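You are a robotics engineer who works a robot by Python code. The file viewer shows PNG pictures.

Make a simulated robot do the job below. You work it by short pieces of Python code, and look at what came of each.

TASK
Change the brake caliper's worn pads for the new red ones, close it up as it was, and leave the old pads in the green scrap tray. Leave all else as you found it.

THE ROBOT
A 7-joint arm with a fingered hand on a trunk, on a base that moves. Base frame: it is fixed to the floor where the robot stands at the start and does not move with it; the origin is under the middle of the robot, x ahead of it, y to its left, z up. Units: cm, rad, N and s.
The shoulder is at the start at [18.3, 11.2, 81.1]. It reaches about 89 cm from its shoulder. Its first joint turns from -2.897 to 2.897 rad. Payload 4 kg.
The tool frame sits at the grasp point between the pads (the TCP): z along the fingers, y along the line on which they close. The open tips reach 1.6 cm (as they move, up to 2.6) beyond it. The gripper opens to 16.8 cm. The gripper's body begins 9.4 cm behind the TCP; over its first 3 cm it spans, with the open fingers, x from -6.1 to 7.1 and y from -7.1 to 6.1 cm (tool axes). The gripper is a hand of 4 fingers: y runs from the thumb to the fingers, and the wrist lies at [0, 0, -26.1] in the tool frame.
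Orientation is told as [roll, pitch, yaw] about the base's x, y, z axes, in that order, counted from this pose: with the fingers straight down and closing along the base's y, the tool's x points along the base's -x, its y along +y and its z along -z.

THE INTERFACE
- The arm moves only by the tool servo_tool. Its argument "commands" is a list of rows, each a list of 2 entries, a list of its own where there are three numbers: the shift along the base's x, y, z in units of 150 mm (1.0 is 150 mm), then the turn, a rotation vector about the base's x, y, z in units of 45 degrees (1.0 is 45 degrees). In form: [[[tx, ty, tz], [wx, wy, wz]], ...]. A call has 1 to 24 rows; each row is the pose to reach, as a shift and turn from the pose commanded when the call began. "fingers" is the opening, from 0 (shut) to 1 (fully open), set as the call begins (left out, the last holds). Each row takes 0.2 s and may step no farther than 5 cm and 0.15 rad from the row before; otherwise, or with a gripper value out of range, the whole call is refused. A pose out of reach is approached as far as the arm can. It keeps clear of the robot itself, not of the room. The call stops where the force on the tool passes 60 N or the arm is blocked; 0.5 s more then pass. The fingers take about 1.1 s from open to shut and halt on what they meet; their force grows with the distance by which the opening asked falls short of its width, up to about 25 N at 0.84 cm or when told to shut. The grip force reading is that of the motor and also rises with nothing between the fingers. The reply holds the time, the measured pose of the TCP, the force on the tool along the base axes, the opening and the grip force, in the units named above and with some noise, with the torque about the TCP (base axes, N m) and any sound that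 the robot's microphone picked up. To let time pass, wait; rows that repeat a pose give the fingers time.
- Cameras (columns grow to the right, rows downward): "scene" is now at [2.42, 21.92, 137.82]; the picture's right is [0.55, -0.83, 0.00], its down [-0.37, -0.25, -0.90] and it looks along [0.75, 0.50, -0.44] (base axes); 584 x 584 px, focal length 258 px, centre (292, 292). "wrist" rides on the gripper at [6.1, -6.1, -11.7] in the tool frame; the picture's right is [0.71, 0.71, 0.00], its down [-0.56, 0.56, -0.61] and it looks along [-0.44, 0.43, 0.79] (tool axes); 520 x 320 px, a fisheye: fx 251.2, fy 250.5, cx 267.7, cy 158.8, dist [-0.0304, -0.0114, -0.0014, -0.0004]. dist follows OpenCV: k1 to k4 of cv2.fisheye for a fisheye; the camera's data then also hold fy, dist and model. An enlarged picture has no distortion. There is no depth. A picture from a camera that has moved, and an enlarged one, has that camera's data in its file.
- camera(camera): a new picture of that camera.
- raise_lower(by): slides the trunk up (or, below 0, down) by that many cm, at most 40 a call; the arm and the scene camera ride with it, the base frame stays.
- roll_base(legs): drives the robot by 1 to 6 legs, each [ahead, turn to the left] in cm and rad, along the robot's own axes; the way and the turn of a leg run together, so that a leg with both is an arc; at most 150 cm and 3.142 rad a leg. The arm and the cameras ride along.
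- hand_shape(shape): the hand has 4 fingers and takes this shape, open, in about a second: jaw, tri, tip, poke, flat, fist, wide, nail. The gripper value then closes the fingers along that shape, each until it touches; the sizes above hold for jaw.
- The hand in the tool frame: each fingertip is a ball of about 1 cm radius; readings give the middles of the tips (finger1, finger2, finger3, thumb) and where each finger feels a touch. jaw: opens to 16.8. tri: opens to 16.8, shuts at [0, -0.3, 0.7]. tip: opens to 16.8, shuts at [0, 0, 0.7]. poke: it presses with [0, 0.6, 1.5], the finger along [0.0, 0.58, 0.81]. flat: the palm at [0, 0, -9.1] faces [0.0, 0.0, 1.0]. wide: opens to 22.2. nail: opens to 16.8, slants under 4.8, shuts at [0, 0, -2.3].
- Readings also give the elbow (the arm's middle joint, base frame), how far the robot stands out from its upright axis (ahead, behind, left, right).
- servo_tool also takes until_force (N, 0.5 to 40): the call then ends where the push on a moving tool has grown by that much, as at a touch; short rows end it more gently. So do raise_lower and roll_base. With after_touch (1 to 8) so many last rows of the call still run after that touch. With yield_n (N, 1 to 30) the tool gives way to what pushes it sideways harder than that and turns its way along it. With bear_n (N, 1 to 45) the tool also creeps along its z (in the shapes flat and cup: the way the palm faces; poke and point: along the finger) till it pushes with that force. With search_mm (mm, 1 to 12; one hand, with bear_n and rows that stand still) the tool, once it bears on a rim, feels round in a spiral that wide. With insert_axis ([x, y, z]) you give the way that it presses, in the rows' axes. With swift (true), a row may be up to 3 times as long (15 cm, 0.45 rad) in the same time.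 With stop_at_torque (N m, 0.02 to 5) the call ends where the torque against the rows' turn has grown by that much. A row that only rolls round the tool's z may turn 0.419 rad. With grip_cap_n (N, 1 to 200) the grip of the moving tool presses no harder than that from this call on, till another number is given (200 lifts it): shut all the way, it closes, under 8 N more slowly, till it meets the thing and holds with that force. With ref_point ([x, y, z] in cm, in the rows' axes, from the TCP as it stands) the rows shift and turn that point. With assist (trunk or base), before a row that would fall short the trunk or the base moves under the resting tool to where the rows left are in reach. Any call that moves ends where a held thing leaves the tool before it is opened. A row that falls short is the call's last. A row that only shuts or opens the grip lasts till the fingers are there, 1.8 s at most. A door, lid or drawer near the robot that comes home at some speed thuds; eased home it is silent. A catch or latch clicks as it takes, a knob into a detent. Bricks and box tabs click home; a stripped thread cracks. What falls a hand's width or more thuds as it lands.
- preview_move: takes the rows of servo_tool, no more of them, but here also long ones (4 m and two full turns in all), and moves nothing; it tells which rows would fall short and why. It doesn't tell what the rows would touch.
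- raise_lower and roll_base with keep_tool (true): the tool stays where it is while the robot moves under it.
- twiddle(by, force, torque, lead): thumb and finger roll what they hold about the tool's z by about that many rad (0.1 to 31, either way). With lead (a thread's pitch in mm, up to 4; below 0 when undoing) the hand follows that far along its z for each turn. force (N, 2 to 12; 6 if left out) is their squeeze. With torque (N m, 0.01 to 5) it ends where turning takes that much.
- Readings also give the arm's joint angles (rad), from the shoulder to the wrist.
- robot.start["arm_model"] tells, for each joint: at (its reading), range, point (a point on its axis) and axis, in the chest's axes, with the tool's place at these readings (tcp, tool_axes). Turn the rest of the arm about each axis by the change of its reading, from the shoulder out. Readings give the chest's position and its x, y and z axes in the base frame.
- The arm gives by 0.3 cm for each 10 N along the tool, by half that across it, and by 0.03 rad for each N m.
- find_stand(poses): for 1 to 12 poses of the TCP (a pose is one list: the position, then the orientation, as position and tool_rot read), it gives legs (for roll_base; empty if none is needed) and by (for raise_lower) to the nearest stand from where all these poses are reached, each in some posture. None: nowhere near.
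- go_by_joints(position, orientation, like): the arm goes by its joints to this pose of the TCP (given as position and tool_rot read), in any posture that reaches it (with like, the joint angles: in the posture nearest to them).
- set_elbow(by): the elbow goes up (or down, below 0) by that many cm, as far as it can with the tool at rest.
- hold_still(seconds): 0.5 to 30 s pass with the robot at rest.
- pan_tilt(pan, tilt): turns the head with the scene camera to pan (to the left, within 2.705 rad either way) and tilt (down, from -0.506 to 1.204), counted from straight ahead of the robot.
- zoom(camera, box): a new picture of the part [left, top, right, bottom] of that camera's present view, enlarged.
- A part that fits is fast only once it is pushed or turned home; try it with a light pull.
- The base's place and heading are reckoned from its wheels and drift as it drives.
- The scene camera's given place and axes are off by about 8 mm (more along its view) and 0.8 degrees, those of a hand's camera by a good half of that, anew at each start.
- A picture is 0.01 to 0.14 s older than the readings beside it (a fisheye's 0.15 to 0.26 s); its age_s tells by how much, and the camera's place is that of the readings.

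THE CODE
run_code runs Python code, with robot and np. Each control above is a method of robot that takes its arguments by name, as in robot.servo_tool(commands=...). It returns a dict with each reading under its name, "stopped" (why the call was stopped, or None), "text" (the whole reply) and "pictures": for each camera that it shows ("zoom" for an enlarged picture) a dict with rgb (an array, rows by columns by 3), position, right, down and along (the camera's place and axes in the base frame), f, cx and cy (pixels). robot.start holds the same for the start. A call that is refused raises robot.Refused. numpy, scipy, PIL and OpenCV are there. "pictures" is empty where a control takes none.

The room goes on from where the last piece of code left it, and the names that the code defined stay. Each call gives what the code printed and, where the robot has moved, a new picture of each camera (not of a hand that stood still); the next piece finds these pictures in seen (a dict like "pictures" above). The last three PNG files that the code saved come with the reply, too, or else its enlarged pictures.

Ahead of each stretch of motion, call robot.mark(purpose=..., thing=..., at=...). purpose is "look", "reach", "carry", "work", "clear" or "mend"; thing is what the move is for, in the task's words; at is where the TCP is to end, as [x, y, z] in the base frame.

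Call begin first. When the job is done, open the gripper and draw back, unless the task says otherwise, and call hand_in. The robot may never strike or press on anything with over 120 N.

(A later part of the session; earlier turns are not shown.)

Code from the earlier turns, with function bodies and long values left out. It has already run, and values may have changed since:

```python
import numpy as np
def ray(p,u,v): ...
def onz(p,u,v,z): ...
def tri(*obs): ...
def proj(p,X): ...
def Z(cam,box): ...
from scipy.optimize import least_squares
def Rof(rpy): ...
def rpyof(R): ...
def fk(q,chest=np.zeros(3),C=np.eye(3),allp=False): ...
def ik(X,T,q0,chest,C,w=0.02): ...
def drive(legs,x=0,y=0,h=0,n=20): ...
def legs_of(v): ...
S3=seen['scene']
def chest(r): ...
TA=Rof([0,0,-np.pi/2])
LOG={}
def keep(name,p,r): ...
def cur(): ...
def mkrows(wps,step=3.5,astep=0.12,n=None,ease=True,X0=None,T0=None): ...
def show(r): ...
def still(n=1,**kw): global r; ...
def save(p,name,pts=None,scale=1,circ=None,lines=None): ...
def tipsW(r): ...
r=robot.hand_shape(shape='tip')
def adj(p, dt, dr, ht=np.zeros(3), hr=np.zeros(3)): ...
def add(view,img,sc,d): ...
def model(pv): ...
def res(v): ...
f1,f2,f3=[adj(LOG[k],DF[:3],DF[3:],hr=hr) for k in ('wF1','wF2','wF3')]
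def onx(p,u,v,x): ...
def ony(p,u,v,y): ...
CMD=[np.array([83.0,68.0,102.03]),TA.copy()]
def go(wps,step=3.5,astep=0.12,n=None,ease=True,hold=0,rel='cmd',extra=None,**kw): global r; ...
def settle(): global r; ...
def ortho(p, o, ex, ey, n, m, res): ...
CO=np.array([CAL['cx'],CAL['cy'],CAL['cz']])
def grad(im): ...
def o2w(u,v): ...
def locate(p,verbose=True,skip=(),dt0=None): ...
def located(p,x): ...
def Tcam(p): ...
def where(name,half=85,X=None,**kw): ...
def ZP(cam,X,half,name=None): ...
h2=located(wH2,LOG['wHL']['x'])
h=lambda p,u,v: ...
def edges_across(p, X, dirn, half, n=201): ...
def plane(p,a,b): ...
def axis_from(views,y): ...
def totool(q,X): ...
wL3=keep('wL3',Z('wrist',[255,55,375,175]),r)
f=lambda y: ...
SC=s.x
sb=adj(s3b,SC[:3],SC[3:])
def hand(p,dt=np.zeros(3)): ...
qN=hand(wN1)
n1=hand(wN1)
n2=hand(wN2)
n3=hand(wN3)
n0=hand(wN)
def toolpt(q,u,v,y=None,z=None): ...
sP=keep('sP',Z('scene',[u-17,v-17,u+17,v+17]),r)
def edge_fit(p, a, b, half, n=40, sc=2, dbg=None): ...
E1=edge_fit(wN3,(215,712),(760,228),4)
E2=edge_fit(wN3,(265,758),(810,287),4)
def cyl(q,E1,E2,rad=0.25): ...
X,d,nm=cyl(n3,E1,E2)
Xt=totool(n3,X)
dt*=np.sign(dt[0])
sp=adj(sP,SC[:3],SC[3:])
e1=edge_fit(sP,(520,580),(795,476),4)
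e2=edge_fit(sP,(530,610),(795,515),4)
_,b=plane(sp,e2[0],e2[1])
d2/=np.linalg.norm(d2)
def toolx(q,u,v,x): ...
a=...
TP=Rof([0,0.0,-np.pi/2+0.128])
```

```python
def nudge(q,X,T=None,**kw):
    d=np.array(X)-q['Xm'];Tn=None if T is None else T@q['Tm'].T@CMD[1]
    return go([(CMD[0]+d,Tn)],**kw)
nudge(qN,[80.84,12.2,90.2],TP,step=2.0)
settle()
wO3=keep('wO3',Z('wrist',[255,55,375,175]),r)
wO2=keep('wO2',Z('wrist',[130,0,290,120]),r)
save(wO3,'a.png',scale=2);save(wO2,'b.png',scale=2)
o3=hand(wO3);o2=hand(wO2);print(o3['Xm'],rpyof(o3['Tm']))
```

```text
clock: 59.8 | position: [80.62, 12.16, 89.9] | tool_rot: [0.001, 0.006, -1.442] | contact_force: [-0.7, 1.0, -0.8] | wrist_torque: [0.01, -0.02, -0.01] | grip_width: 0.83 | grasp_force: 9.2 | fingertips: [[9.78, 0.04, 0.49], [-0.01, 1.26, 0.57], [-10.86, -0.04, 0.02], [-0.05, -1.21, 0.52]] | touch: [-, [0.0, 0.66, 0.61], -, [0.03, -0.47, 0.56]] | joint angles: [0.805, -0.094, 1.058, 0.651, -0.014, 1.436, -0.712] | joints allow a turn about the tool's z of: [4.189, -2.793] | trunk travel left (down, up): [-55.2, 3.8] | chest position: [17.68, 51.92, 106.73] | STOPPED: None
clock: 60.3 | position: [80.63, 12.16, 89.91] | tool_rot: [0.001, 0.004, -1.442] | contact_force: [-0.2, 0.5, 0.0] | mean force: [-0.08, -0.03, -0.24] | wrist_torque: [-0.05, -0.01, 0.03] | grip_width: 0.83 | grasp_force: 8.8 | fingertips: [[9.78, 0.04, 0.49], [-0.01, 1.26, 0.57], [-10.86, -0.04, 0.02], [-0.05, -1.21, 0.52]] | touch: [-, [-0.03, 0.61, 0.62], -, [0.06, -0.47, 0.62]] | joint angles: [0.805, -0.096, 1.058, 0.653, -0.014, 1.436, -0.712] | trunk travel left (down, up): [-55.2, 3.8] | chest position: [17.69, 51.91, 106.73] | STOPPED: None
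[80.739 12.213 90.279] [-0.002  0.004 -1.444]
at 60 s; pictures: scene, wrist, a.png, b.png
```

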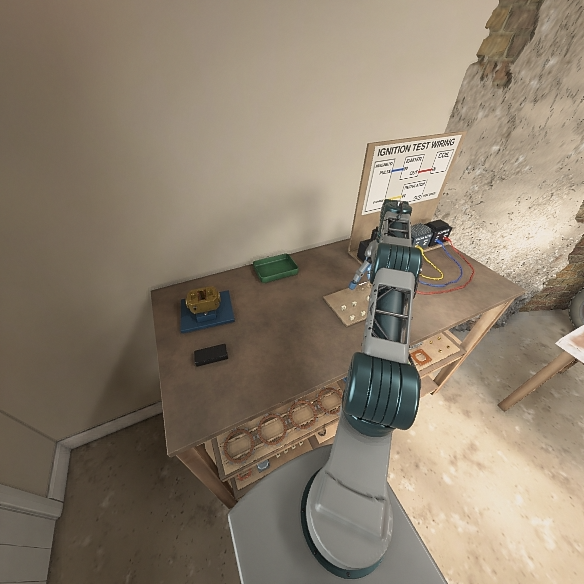

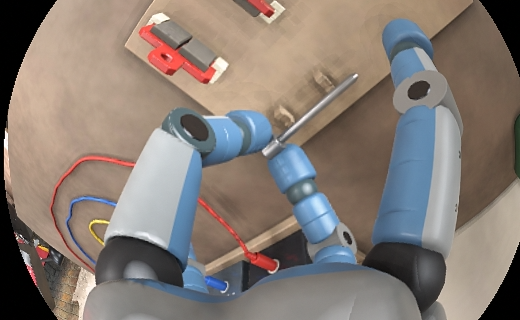

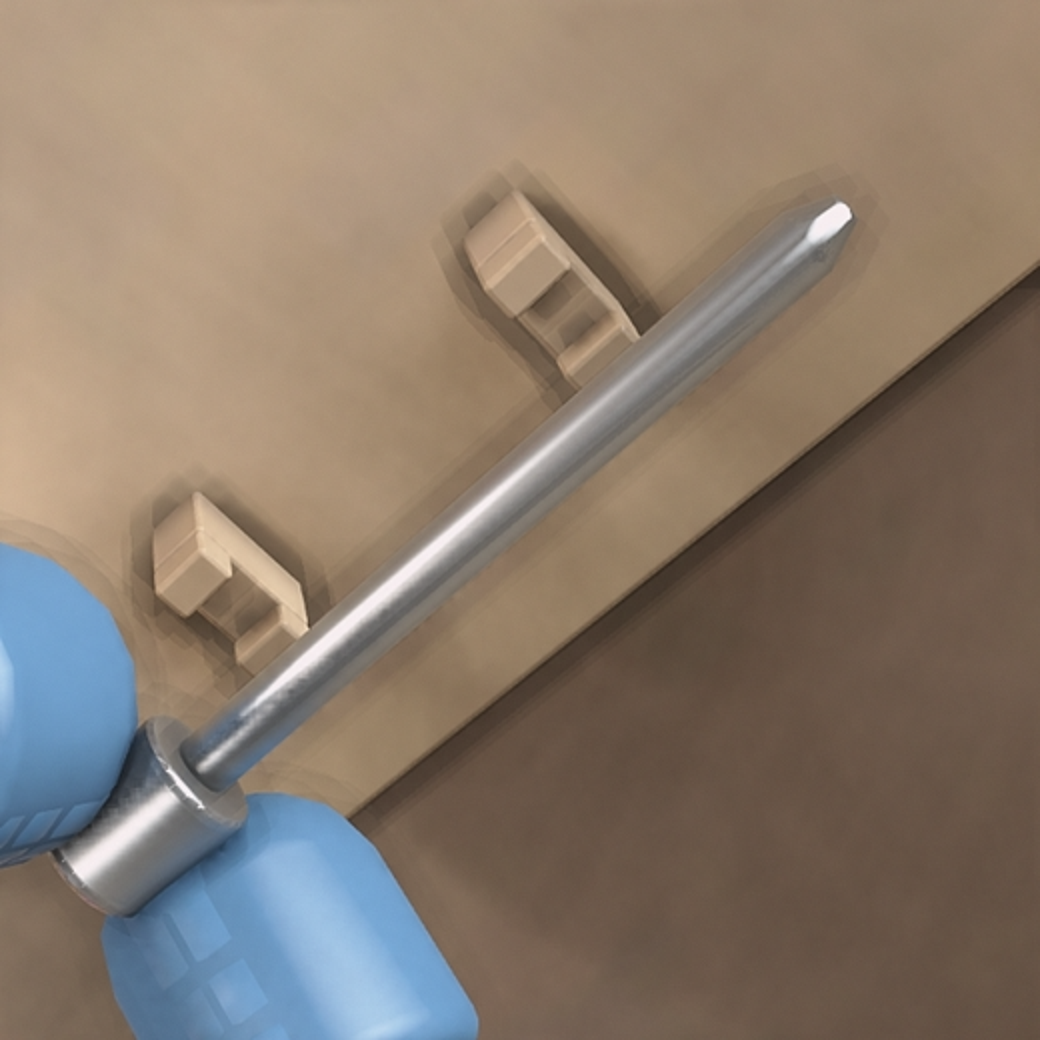

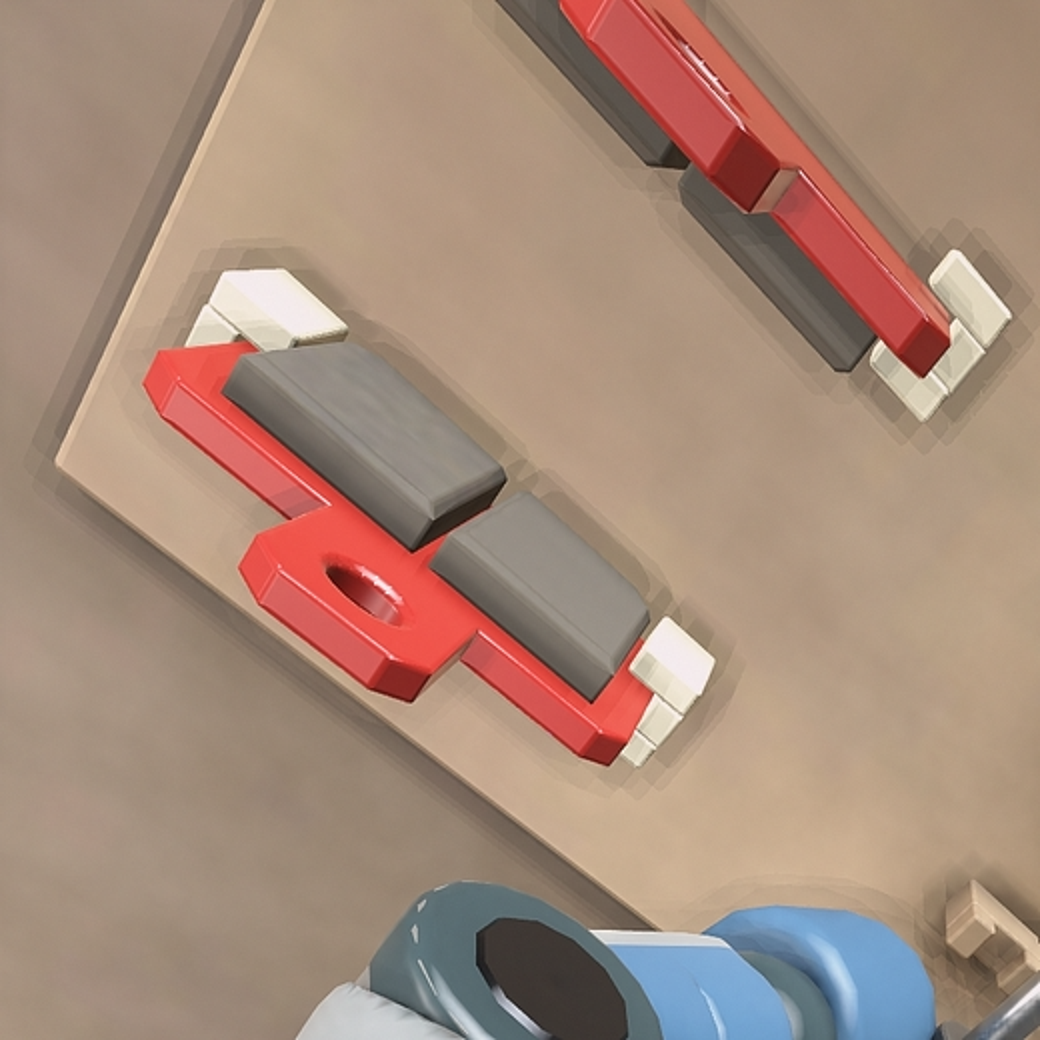

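```python
OB={
 'fL_a':((n1,668,203),(o3,542,238)),'fL_b':((n1,708,243),(o3,570,267)),'fL_c':((n1,641,309),(o3,511,318)),'fL_d':((n1,602,270),(o3,484,289)),'fL_base':((n1,657,155),(o3,516,189)),
 'fR_a':((n1,254,622),(o3,203,548)),'fR_b':((n1,295,657),(o3,233,573)),'fR_c':((n1,235,713),(o3,185,617)),'fR_d':((n1,197,678),(o3,156,591)),'fR_base':((n1,260,560),(o3,197,492)),
 'fR_e':((n1,308,780),(o3,238,661)),'fL_e':((n1,712,388),(o3,562,372)),
 'bFR':((n2,54,492),(o2,61,462)),'stRf':((n2,331,374),(o2,346,329)),'stRb':((n2,626,655),(o2,666,617)),'stRb2':((n2,671,699),(o2,715,661)),'stLb':((n2,891,317),(o2,955,250)),'stLb2':((n2,937,375),(o2,1012,315)),'stLb3':((n2,860,472),(o2,923,421)),
 'eR1':((n2,296,592),(o2,276,572)),'eR2':((n2,387,668),(o2,391,661)),'eR3':((n2,370,691),(o2,369,688)),'eR4':((n2,279,614),(o2,257,601)),'eR5':((n2,404,707),(o2,413,701)),'eR6':((n2,420,683),(o2,431,676)),
 'sR1':((n2,207,430),(o2,174,386)),'sR2':((n2,561,741),(o2,603,732)),'sR3':((n2,571,782),(o2,610,765)),'sR4':((n2,456,654),(o2,478,631)),'sR5':((n2,331,541),(o2,330,505)),'holeR':((n2,368,612),(o2,366,591)),
 'eL2':((n2,685,251),(o2,741,124)),'eL3':((n2,661,287),(o2,716,172)),'eL5':((n2,693,312),(o2,748,213)),'eL6':((n2,714,276),(o2,779,166)),'sL2':((n2,848,395),(o2,924,322)),'sL3':((n2,846,437),(o2,923,376)),'sL4':((n2,738,269),(o2,800,169))}
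def sh(p,d): q=dict(p);q['position']=p['position']+d;return q
def f(d):
    out=[]
    for k,(a,b) in OB.items():
        pa=sh(a[0],d);X,_=tri((pa,a[1]/2,a[2]/2),(b[0],b[1]/2,b[2]/2))
        out+=list(proj(b[0],X)[0]-np.array(b[1:])/2)
    return np.r_[out,d/0.1]
s=least_squares(f,np.zeros(3),loss='soft_l1');print(s.x,np.abs(s.fun[:-3]).mean())
BP={k:tri((sh(a[0],s.x),a[1]/2,a[2]/2),(b[0],b[1]/2,b[2]/2))[0] for k,(a,b) in OB.items()}
for k,v in BP.items(): print(k,v,totool(o3,v))
```

```text
[ 0.084 -0.005  0.001] 0.3209024822821641
fL_a [79.591 17.138 87.328] [ 5.018 -0.512  2.971]
fL_b [79.948 17.196 87.245] [ 5.031 -0.15   3.054]
fL_c [80.058 16.638 87.147] [ 4.463 -0.111  3.149]
fL_d [79.705 16.588 87.216] [ 4.459 -0.468  3.081]
fL_base [79.621 17.134 86.097] [ 5.006 -0.481  4.202]
fR_a [80.185 13.557 87.181] [ 1.391 -0.374  3.104]
fR_b [80.524 13.629 87.195] [ 1.42  -0.028  3.089]
fR_c [80.551 13.109 87.333] [ 0.901 -0.068  2.949]
fR_d [80.25  13.025 87.219] [ 0.855 -0.377  3.063]
fR_base [80.18  13.56  86.097] [ 1.391 -0.377  4.188]
fR_e [81.241 13.183 87.215] [0.887 0.626 3.066]
fL_e [80.746 16.724 87.033] [4.461 0.583 3.263]
bFR [69.558  8.215 85.921] [ -2.572 -11.588   4.368]
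stRf [70.772 11.87  85.83 ] [ 0.901 -9.923  4.469]
stRb [75.076 12.463 85.59 ] [ 0.944 -5.578  4.702]
stRb2 [75.776 12.743 86.168] [ 1.136 -4.849  4.123]
stLb [74.278 17.586 86.575] [ 6.131 -5.724  3.738]
stLb2 [74.995 17.721 87.404] [ 6.178 -4.997  2.908]
stLb3 [75.178 16.484 87.575] [ 4.928 -4.972  2.731]
eR1 [72.445 11.795 90.982] [ 0.635 -8.281 -0.686]
eR2 [73.465 12.025 91.094] [ 0.735 -7.241 -0.8  ]
eR3 [73.506 11.832 91.364] [ 0.539 -7.225 -1.071]
eR4 [72.493 11.563 91.138] [ 0.4   -8.263 -0.844]
eR5 [73.804 11.812 90.925] [ 0.481 -6.931 -0.633]
eR6 [73.756 12.156 91.015] [ 0.827 -6.936 -0.721]
sR1 [70.853 11.687 89.633] [ 0.724 -9.872  0.666]
sR2 [75.057 12.718 90.42 ] [ 1.219 -5.573 -0.127]
sR3 [75.492 12.061 89.255] [ 0.508 -5.222  1.035]
sR4 [73.761 12.017 89.261] [ 0.682 -6.944  1.032]
sR5 [72.201 11.8   89.286] [ 0.664 -8.52   1.01 ]
holeR [72.967 12.09  90.62 ] [ 0.86  -7.725 -0.325]
eL2 [72.752 16.797 91.344] [ 5.56  -7.346 -1.031]
eL3 [72.853 16.52  91.719] [ 5.274 -7.281 -1.407]
eL5 [73.091 16.477 90.832] [ 5.198 -7.049 -0.521]
eL6 [73.023 16.827 90.908] [ 5.553 -7.072 -0.595]
sL2 [74.462 17.037 89.26 ] [ 5.573 -5.615  1.05 ]
sL3 [74.743 16.801 89.384] [ 5.304 -5.367  0.925]
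sL4 [73.054 16.887 89.737] [ 5.605 -7.031  0.576]
at 60 s; pictures: none, as the robot has not moved
```

```python
go([(CMD[0]+o3['Tm']@np.array([-0.25,0.28,1.8]),None)],step=0.9)
settle()
wP3=keep('wP3',Z('wrist',[255,55,375,175]),r);p3=hand(wP3);print(p3['Xm'],totool(o3,p3['Xm']))
save(wP3,'a.png',scale=2,pts=[BP[k] for k in BP if k[0]=='f'])
```

```text
clock: 61.5 | position: [80.81, 11.99, 87.93] | tool_rot: [-0.001, 0.006, -1.442] | contact_force: [0.0, 0.4, -0.7] | wrist_torque: [-0.04, -0.01, 0.01] | grip_width: 0.83 | grasp_force: 8.6 | fingertips: [[9.78, 0.04, 0.49], [-0.01, 1.26, 0.57], [-10.86, -0.04, 0.02], [-0.05, -1.21, 0.52]] | touch: [-, [-0.01, 0.58, 0.57], -, [-0.05, -0.48, 0.59]] | joint angles: [0.803, -0.093, 1.094, 0.653, -0.01, 1.4, -0.716] | joints allow a turn about the tool's z of: [4.189, -2.793] | trunk travel left (down, up): [-55.2, 3.8] | chest position: [17.69, 51.91, 106.73] | STOPPED: None
clock: 62.0 | position: [80.82, 11.98, 87.94] | tool_rot: [0.001, 0.006, -1.442] | contact_force: [-0.6, -0.3, 0.1] | mean force: [-0.08, 0.07, 0.31] | wrist_torque: [-0.02, 0.0, 0.01] | grip_width: 0.83 | grasp_force: 9.3 | fingertips: [[9.78, 0.04, 0.49], [-0.01, 1.26, 0.57], [-10.86, -0.04, 0.02], [-0.05, -1.21, 0.52]] | touch: [-, [0.0, 0.51, 0.59], -, [-0.01, -0.55, 0.64]] | joint angles: [0.803, -0.093, 1.093, 0.654, -0.01, 1.4, -0.716] | trunk travel left (down, up): [-55.2, 3.8] | chest position: [17.69, 51.91, 106.73] | STOPPED: None
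[80.944 12.011 88.313] [-0.234  0.182  1.965]
at 62 s; pictures: scene, wrist, a.png
```

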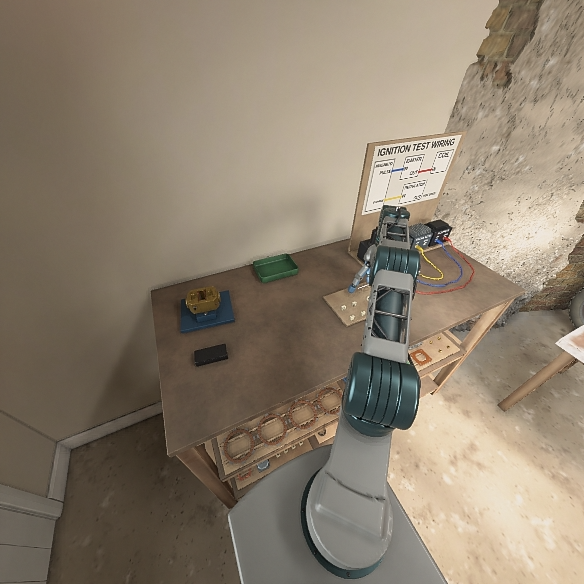

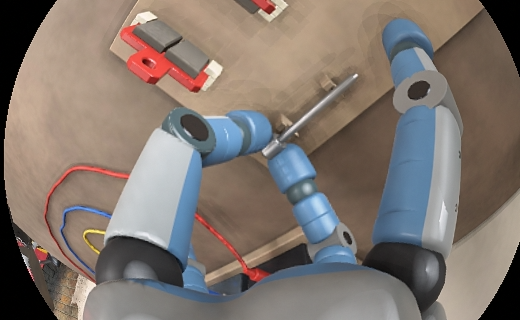

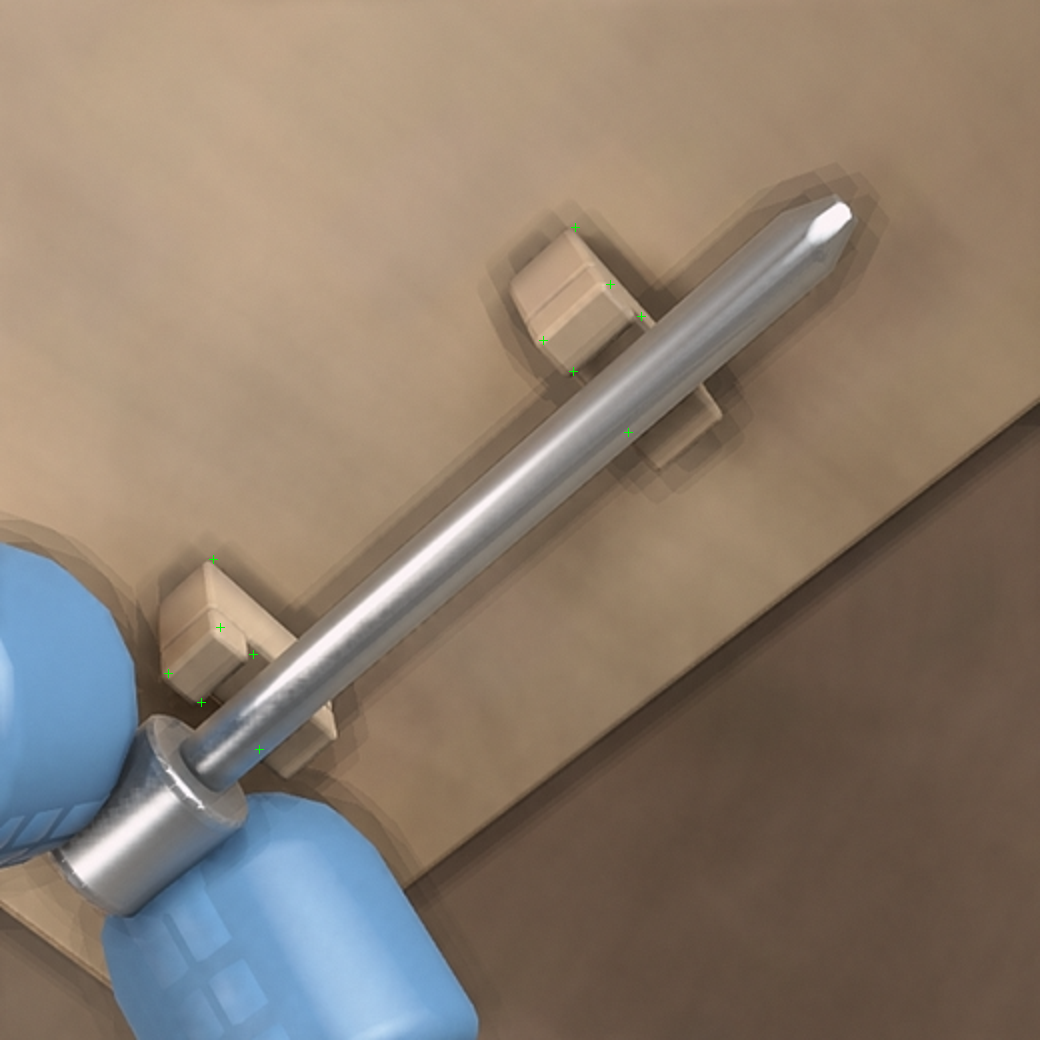

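```python
go([(CMD[0]+p3['Tm']@np.array([0,0.05,0.85]),None)],step=0.15,ease=False,until_force=2.0)
settle()
wQ3=keep('wQ3',Z('wrist',[255,55,375,175]),r);q3=hand(wQ3);print(q3['Xm'],totool(p3,q3['Xm']))
save(wQ3,'a.png',scale=2,pts=[BP[k] for k in BP if k[0]=='f'])
```

```text
clock: 63.4 | position: [80.81, 11.92, 87.56] | tool_rot: [-0.001, 0.005, -1.445] | contact_force: [-0.3, 0.3, 0.0] | wrist_torque: [0.01, 0.01, 0.01] | grip_width: 0.9 | grasp_force: 8.8 | fingertips: [[9.78, 0.04, 0.49], [-0.01, 1.26, 0.57], [-10.86, -0.04, 0.02], [-0.03, -1.01, 0.59]] | touch: [-, [-0.01, 0.64, 0.53], -, [0.06, -0.47, 0.7]] | joint angles: [0.803, -0.093, 1.098, 0.656, -0.01, 1.391, -0.717] | joints allow a turn about the tool's z of: [4.189, -2.793] | trunk travel left (down, up): [-55.1, 3.9] | chest position: [17.69, 51.91, 106.73] | stopped in row 5: the force on the tool changed by as much as was asked; the commanded pose now lies on the row's line, as far along as the tool got | STOPPED: stopped in row 5: the force on the tool changed by as much as was asked; the commanded pose now lies on the row's line, as far along as the tool got
clock: 64.0 | position: [80.8, 11.85, 87.65] | tool_rot: [-0.002, 0.004, -1.442] | contact_force: [1.3, -0.1, -0.7] | mean force: [0.32, 0.08, 0.47] | wrist_torque: [-0.01, -0.02, -0.02] | grip_width: 0.9 | grasp_force: 9.4 | fingertips: [[9.78, 0.04, 0.49], [-0.01, 1.26, 0.57], [-10.86, -0.04, 0.02], [-0.03, -1.01, 0.59]] | touch: [-, [-0.04, 0.72, 0.62], -, [-0.02, -0.4, 0.62]] | joint angles: [0.806, -0.094, 1.089, 0.672, -0.01, 1.382, -0.717] | trunk travel left (down, up): [-55.1, 3.9] | chest position: [17.69, 51.91, 106.73] | STOPPED: None
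[80.736 12.08  87.996] [ 0.094 -0.197  0.318]
at 64 s; pictures: scene, wrist, a.png
```

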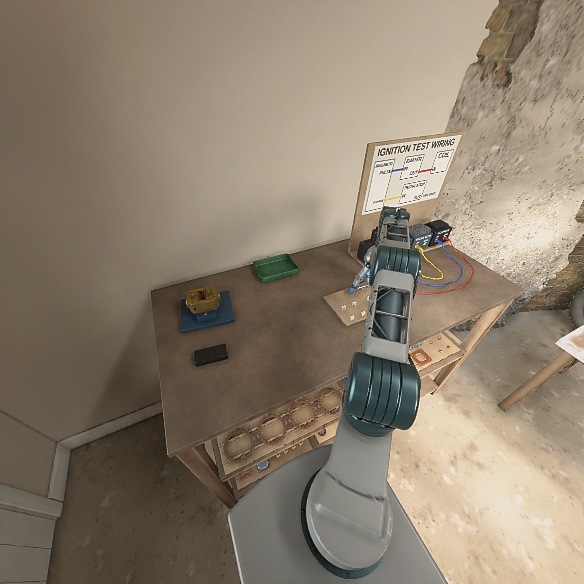

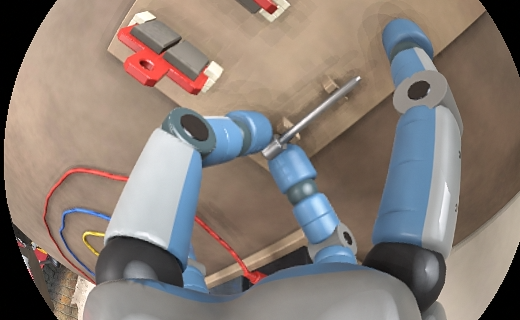

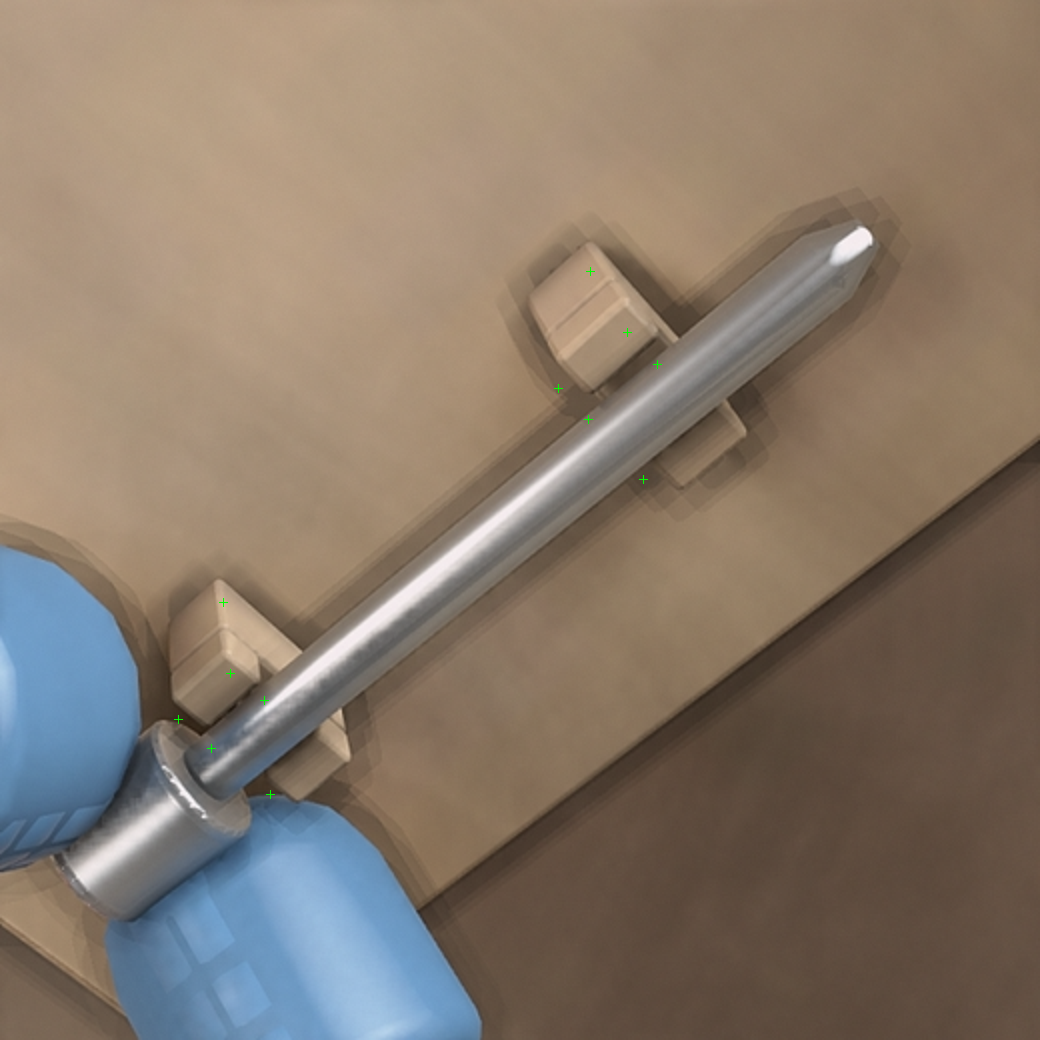

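```python
E1=edge_fit(wQ3,(350,613),(790,253),5);E2=edge_fit(wQ3,(365,688),(830,315),5);print(E1,E2)
X,d,nm=cyl(q3,E1,E2);Xt=totool(q3,X);dt=d@q3['Tm'];dt*=np.sign(dt[0]);print('dir tool',dt,[Xt+dt*(x-Xt[0])/dt[0] for x in (0,1.4,5.0,6.6)])
wQ4=keep('wQ4',Z('wrist',[305,64,355,114]),r);wQ5=keep('wQ5',Z('wrist',[264,108,314,158]),r)
save(wQ4,'a.png',scale=2);save(wQ5,'b.png',scale=2)
for z in (0.6,0.7,0.8,0.9):
    a=[toolpt(q3,*uv,z=z) for uv in ((227,650),(349,760),(627,301),(746,432))];print(z,(a[0]+a[1])/2,(a[2]+a[3])/2,np.linalg.norm(a[0]+a[1]-a[2]-a[3])/2,np.linalg.norm(a[0]-a[1]),np.linalg.norm(a[2]-a[3]))
print(np.linalg.norm(BP['fL_a']+BP['fL_b']+BP['fL_c']+BP['fL_d']-BP['fR_a']-BP['fR_b']-BP['fR_c']-BP['fR_d'])/4)
```

```text
((np.float64(349.81806028653284), np.float64(612.7776292390957)), (np.float64(786.8068526299903), np.float64(249.0972643255437)), np.float64(0.04758795605736732)) ((np.float64(365.56251630459076), np.float64(688.7012602724791)), (np.float64(829.9599394595929), np.float64(314.95005857563183)), np.float64(0.030865947812075634))
dir tool [ 1.    -0.013 -0.007] [array([0.   , 0.072, 0.672]), array([1.4  , 0.054, 0.662]), array([5.   , 0.006, 0.636]), array([ 6.6  , -0.015,  0.624])]
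0.6 [1.773 0.013 0.6  ] [ 5.344 -0.089  0.6  ] 3.572311021094267 1.350081748277142 1.3001067593968705
0.7 [1.738 0.065 0.7  ] [ 5.338 -0.038  0.7  ] 3.602087658995516 1.3613352184028253 1.3109436680475806
0.8 [1.702 0.117 0.8  ] [5.332 0.013 0.8  ] 3.6318642968967656 1.3725886885285086 1.3217805766982913
0.9 [1.667 0.169 0.9  ] [5.327 0.064 0.9  ] 3.661640934798014 1.3838421586541918 1.3326174853490023
3.602478728702405
at 64 s; pictures: a.png, b.png
```

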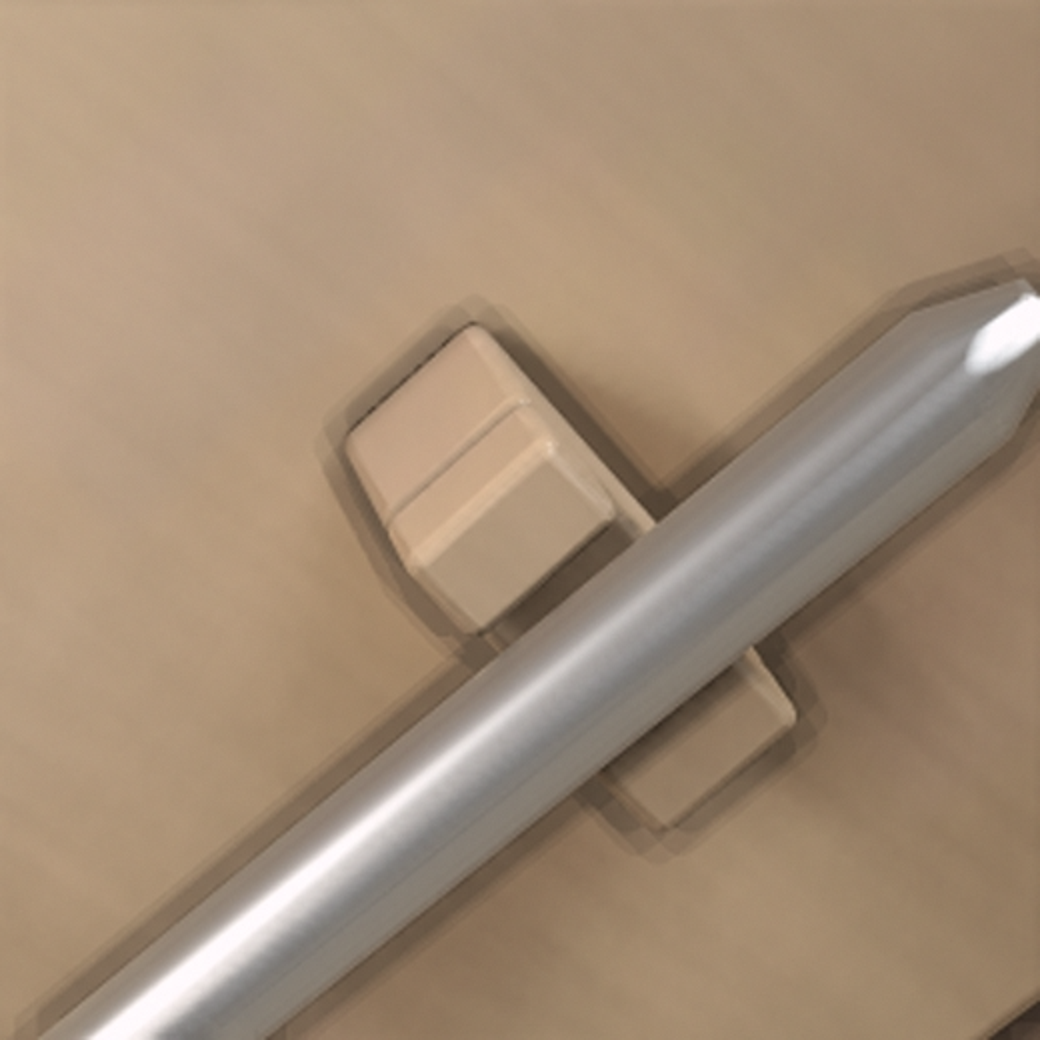

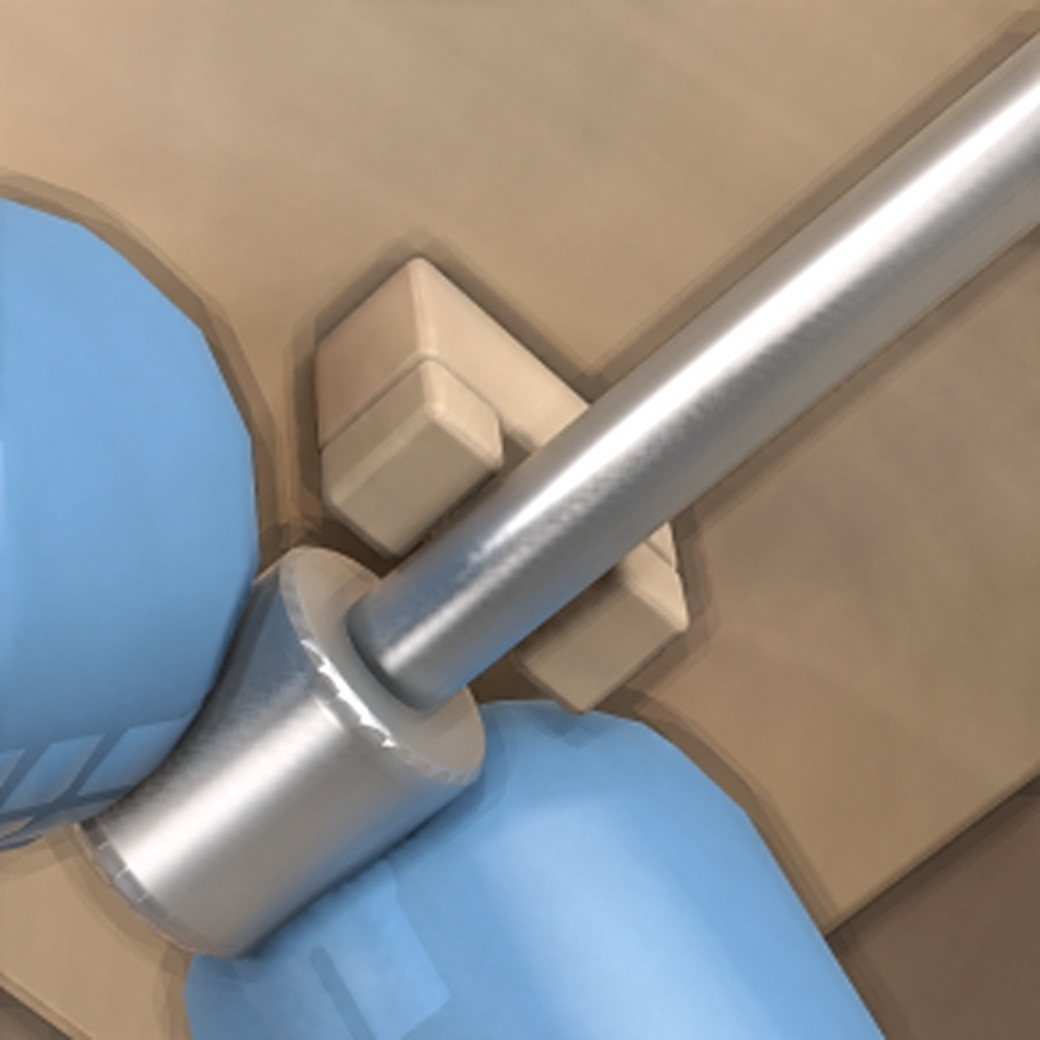

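```python
REST=dict(read=np.array(r['position']),cmd=CMD[0].copy(),T=CMD[1].copy())
robot.mark(purpose='clear',thing="pad pin of the brake caliper",at=[80.8,11.9,92])
still(1,fingers=0.125)
wR3=keep('wR3',Z('wrist',[255,55,375,175]),r);save(wR3,'a.png',scale=2)
```

```text
clock: 65.2 | position: [80.76, 11.85, 87.63] | tool_rot: [-0.002, 0.006, -1.442] | contact_force: [0.7, -0.1, 0.8] | mean force: [0.66, -0.22, 1.03] | wrist_torque: [-0.02, -0.03, 0.01] | grip_width: 2.35 | grasp_force: 0.1 | fingertips: [[12.25, 0.0, -1.1], [0.01, 1.69, 0.53], [-12.11, 0.03, -1.04], [-0.02, -1.72, 0.44]] | joint angles: [0.806, -0.096, 1.089, 0.674, -0.009, 1.384, -0.717] | joints allow a turn about the tool's z of: [4.189, -2.793] | trunk travel left (down, up): [-55.1, 3.9] | chest position: [17.69, 51.9, 106.73] | STOPPED: None
at 65 s; pictures: scene, wrist, a.png
```

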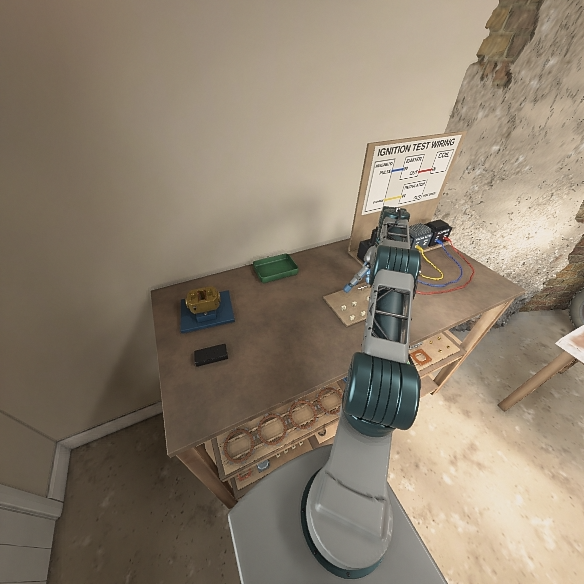

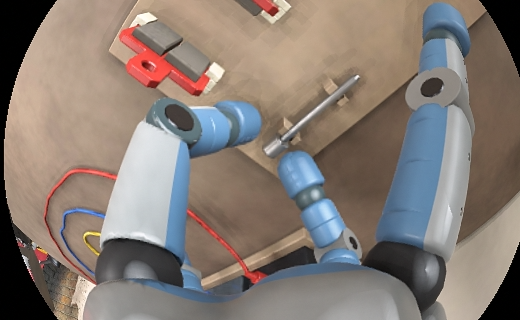

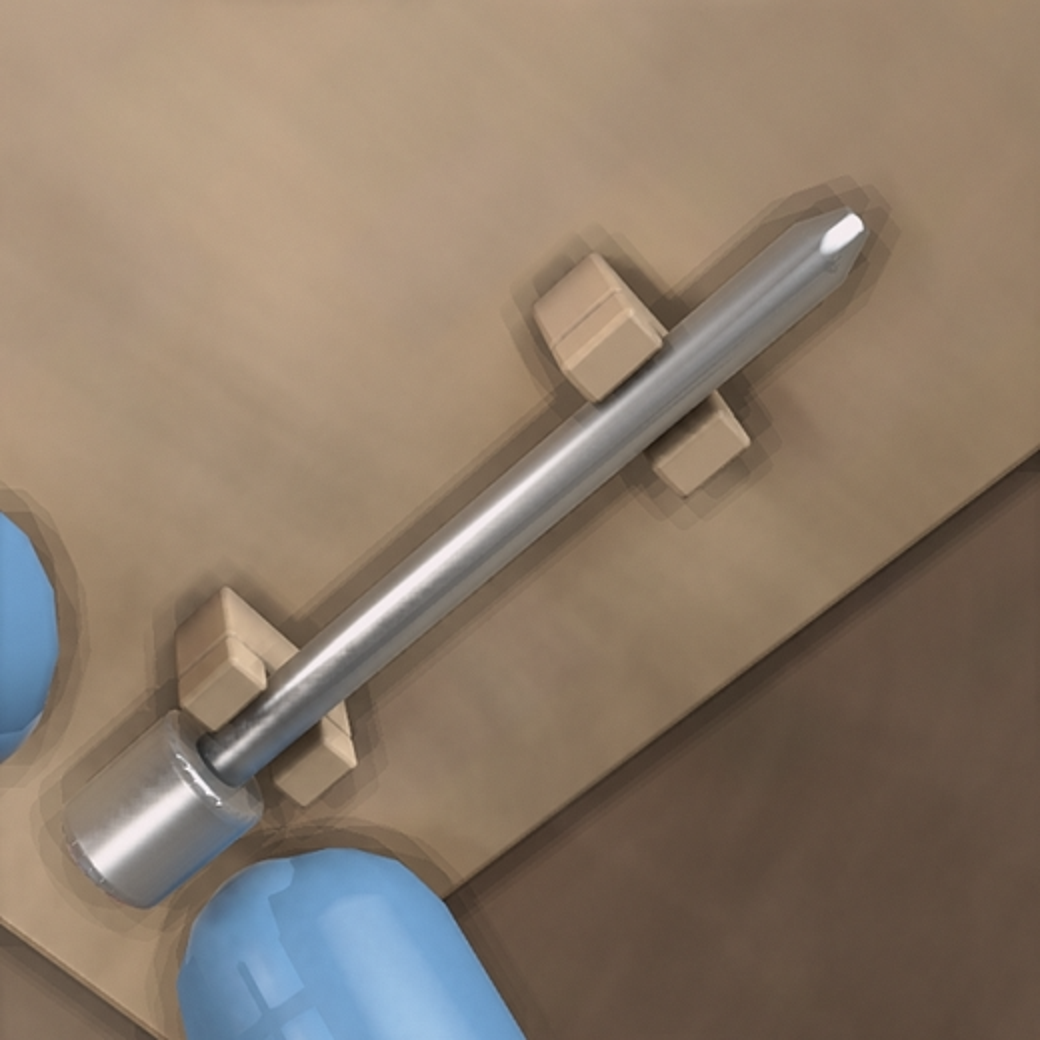

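```python
robot.mark(purpose='reach',thing="worn pad (right)",at=[86.9,71.9,94.6])
c=CMD[0]
go([(c+[0,0,3],None),(c+[0,1,8],None),([83,42,101],None),([86.3,69,100],TA),([86.8,71.9,97.0],TA)],step=4.2,fingers=0.18)
settle();q=where('wS',half=80)
oS=ortho(q,CO,[-1,0,0],[0,-1,0],450,550,0.02)
wS2=ZP('wrist',[87,73,94],45,'wS2');s2=located(wS2,q['x']);save(wS2,'a.png',scale=2)
wS4=keep('wS4',Z('wrist',[130,170,280,320]),r);save(wS4,'b.png',scale=2)
```

```text
clock: 69.8 | position: [87.07, 71.86, 96.95] | tool_rot: [-0.004, -0.004, -1.563] | contact_force: [-0.3, 0.2, -0.5] | wrist_torque: [-0.01, 0.0, 0.0] | grip_width: 3.11 | grasp_force: 0.2 | fingertips: [[12.39, 0.01, -1.29], [-0.09, 2.41, 0.57], [-12.36, 0.0, -1.33], [0.06, -2.39, 0.73]] | joint angles: [-0.054, -0.276, 0.923, 0.653, 0.77, 1.569, -0.335] | joints allow a turn about the tool's z of: [3.491, -4.014] | trunk travel left (down, up): [-55.1, 3.9] | chest position: [17.56, 52.05, 106.54] | STOPPED: None
clock: 70.3 | position: [87.05, 71.92, 96.92] | tool_rot: [-0.002, -0.002, -1.561] | contact_force: [1.1, 0.3, -0.1] | mean force: [-0.09, -0.08, -0.39] | wrist_torque: [0.02, 0.01, -0.03] | grip_width: 3.11 | grasp_force: 0.1 | fingertips: [[12.39, 0.01, -1.29], [-0.09, 2.41, 0.57], [-12.36, 0.0, -1.33], [0.06, -2.39, 0.73]] | joint angles: [-0.052, -0.279, 0.925, 0.649, 0.773, 1.569, -0.339] | trunk travel left (down, up): [-55.1, 3.9] | chest position: [17.58, 52.06, 106.54] | STOPPED: None
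locate: n 16 inl 12 med 0.77 dt [-0.07  -0.039  0.042] dr [-0.042  0.189  0.437]
TCP(model) [87.13  71.979 97.255] read [87.05, 71.92, 96.92] cmd [86.8 71.9 97. ] rpy [-0.001 -0.001 -1.563]
at 70 s; pictures: scene, wrist, a.png, b.png
```

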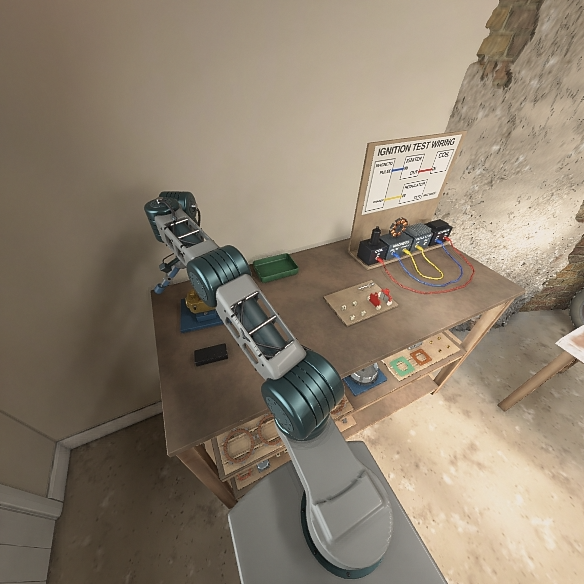

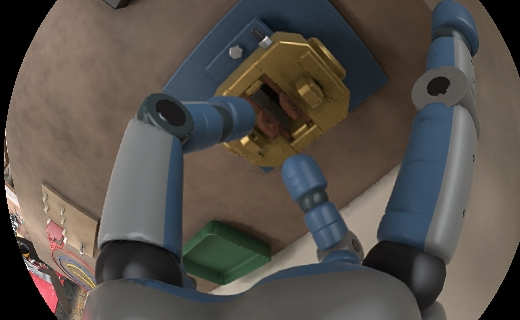

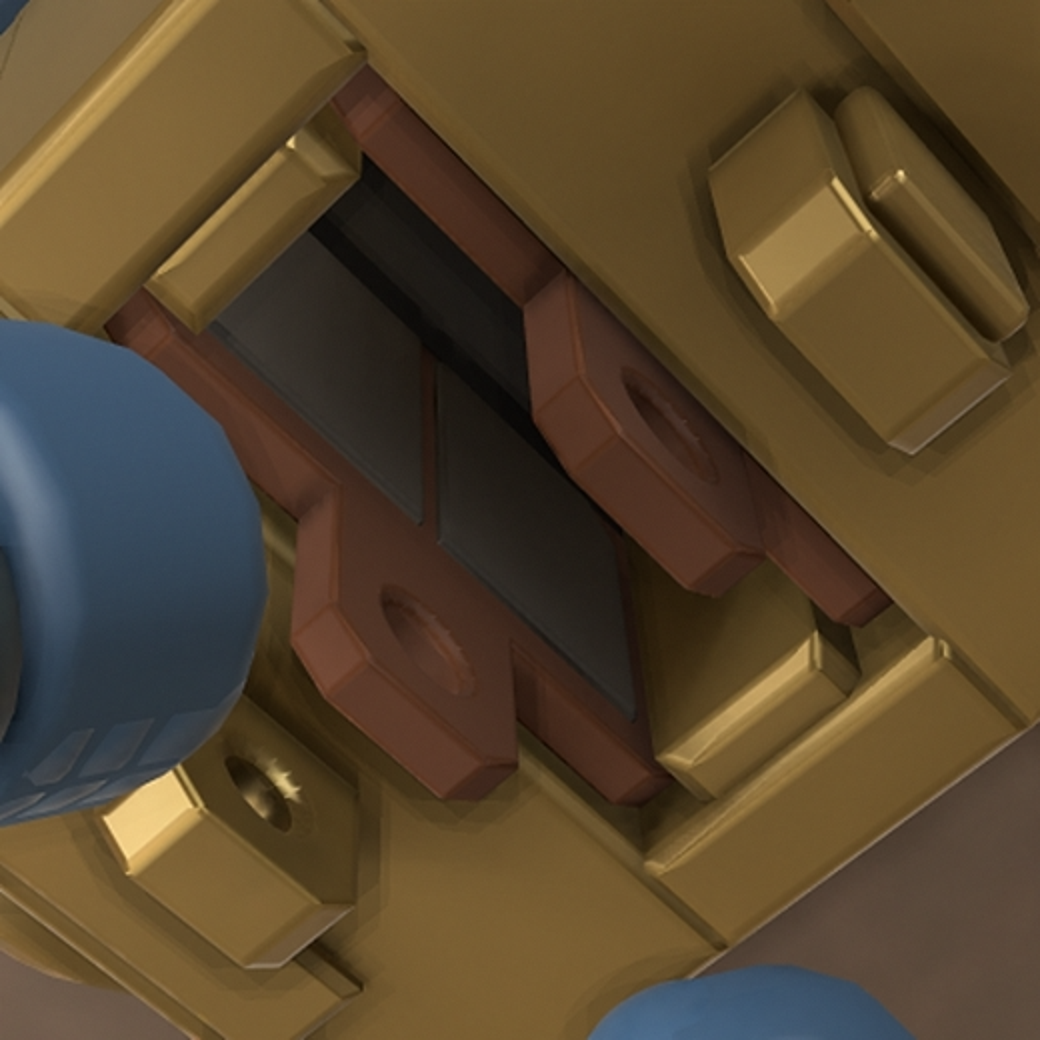

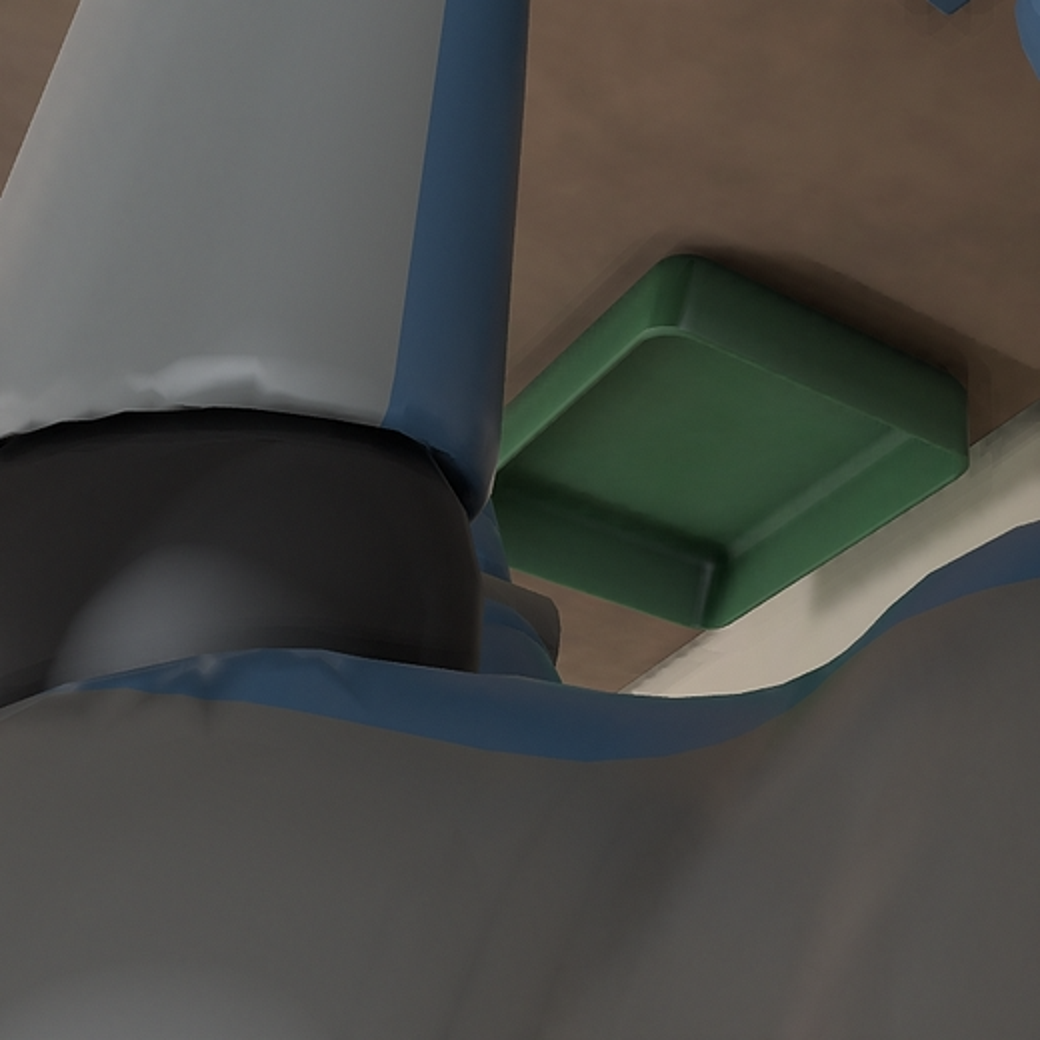

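```python
l3=located(wL3,LOG['wLL']['x'])
print('R ear top-front inner',*tri(h(f2,365,665),h(l3,548,449),h(h2,800,255)))
print('R ear top-front outer',*tri(h(f2,322,694),h(l3,508,478),h(h2,752,293)))
print('R ear side-top inner',*tri(h(f2,327,618),h(l3,519,403),h(h2,760,200)))
print('L ear top-front inner',*tri(h(f2,597,472),h(l3,777,266)))
for z in (94.8,94.9,95.0):
    R_=[onz(s2,u/2,v/2,z) for u,v in ((369,665),(328,695),(487,762),(446,797))];L_=[onz(s2,u/2,v/2,z) for u,v in ((617,434),(573,472),(737,552),(692,590))]
    print(z,'R',np.mean(R_,0),R_[0]-R_[1],R_[2]-R_[0],'L',np.mean(L_,0))
print('hole R (inner face)',ony(s2,427/2,640/2,72.22),'lug hole',ony(s2,260/2,794/2,70.78),'hole L',ony(s2,671/2,424/2,74.22))
print('shoulder R',ony(s2,338/2,487/2,72.22),ony(s2,513/2,652/2,72.22),'L',ony(s2,566/2,274/2,74.22))
print('ribs', [onz(s2,u/2,v/2,93.05) for u,v in ((291,146),(158,277),(815,645),(662,755))])
s4=located(wS4,q['x']);bt=located(LOG['wBt'],np.r_[0.029,-0.033,-0.019,0,0,0])
print('tray FL rim',*tri(h(s4,672,327),h(bt,383,832)),'FL base',onz(s4,685/2,254/2,85.2),'BL base',onz(s4,962/2,385/2,85.2))
for z in (87.7,88.2): print(z,[onz(s4,u/2,v/2,z) for u,v in ((672,327),(970,465),(715,630))],[onz(adj(S3,SC[:3],SC[3:]),u,v,z) for u,v in ((253,262),(260,277),(299,269),(287,254))])
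```

```text
R ear top-front inner [86.598 72.193 94.731] [0.04, 0.06, 0.01]
R ear top-front outer [86.358 71.953 95.177] [0.03, 0.06, 0.03]
R ear side-top inner [86.275 72.207 94.545] [0.05, 0.03, 0.02]
L ear top-front inner [85.683 73.874 96.54 ] [0.02, 0.02]
94.8 R [87.044 71.995 94.8  ] [0.025 0.317 0.   ] [0.974 0.034 0.   ] L [86.993 73.998 94.8  ]
94.9 R [86.999 72.038 94.9  ] [0.025 0.315 0.   ] [0.967 0.034 0.   ] L [86.948 74.026 94.9  ]
95.0 R [86.955 72.082 95.   ] [0.025 0.313 0.   ] [0.96  0.034 0.   ] L [86.904 74.055 95.   ]
hole R (inner face) [86.98  72.22  94.077] lug hole [86.953 70.78  94.288] hole L [86.961 74.22  94.033]
shoulder R [86.186 72.22  93.155] [87.795 72.22  93.22 ] L [86.102 74.22  93.308]
ribs [array([84.491, 73.536, 93.05 ]), array([84.488, 72.393, 93.05 ]), array([89.223, 73.612, 93.05 ]), array([89.163, 72.333, 93.05 ])]
tray FL rim [96.759 51.125 87.874] [0.06, 0.06] FL base [96.685 51.026 85.2  ] BL base [107.693  52.178  85.2  ]
87.7 [array([96.812, 50.96 , 87.7  ]), array([108.351,  51.886,  87.7  ]), array([110.219,  36.233,  87.7  ])] [array([108.09 ,  52.593,  87.7  ]), array([97.651, 51.835, 87.7  ]), array([98.189, 35.583, 87.7  ]), array([109.719,  37.281,  87.7  ])]
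88.2 [array([96.432, 51.605, 88.2  ]), array([107.695,  52.508,  88.2  ]), array([109.519,  37.229,  88.2  ])] [array([107.41 ,  52.678,  88.2  ]), array([97.051, 51.926, 88.2  ]), array([97.585, 35.799, 88.2  ]), array([109.027,  37.484,  88.2  ])]
at 70 s; pictures: none, as the robot has not moved
```

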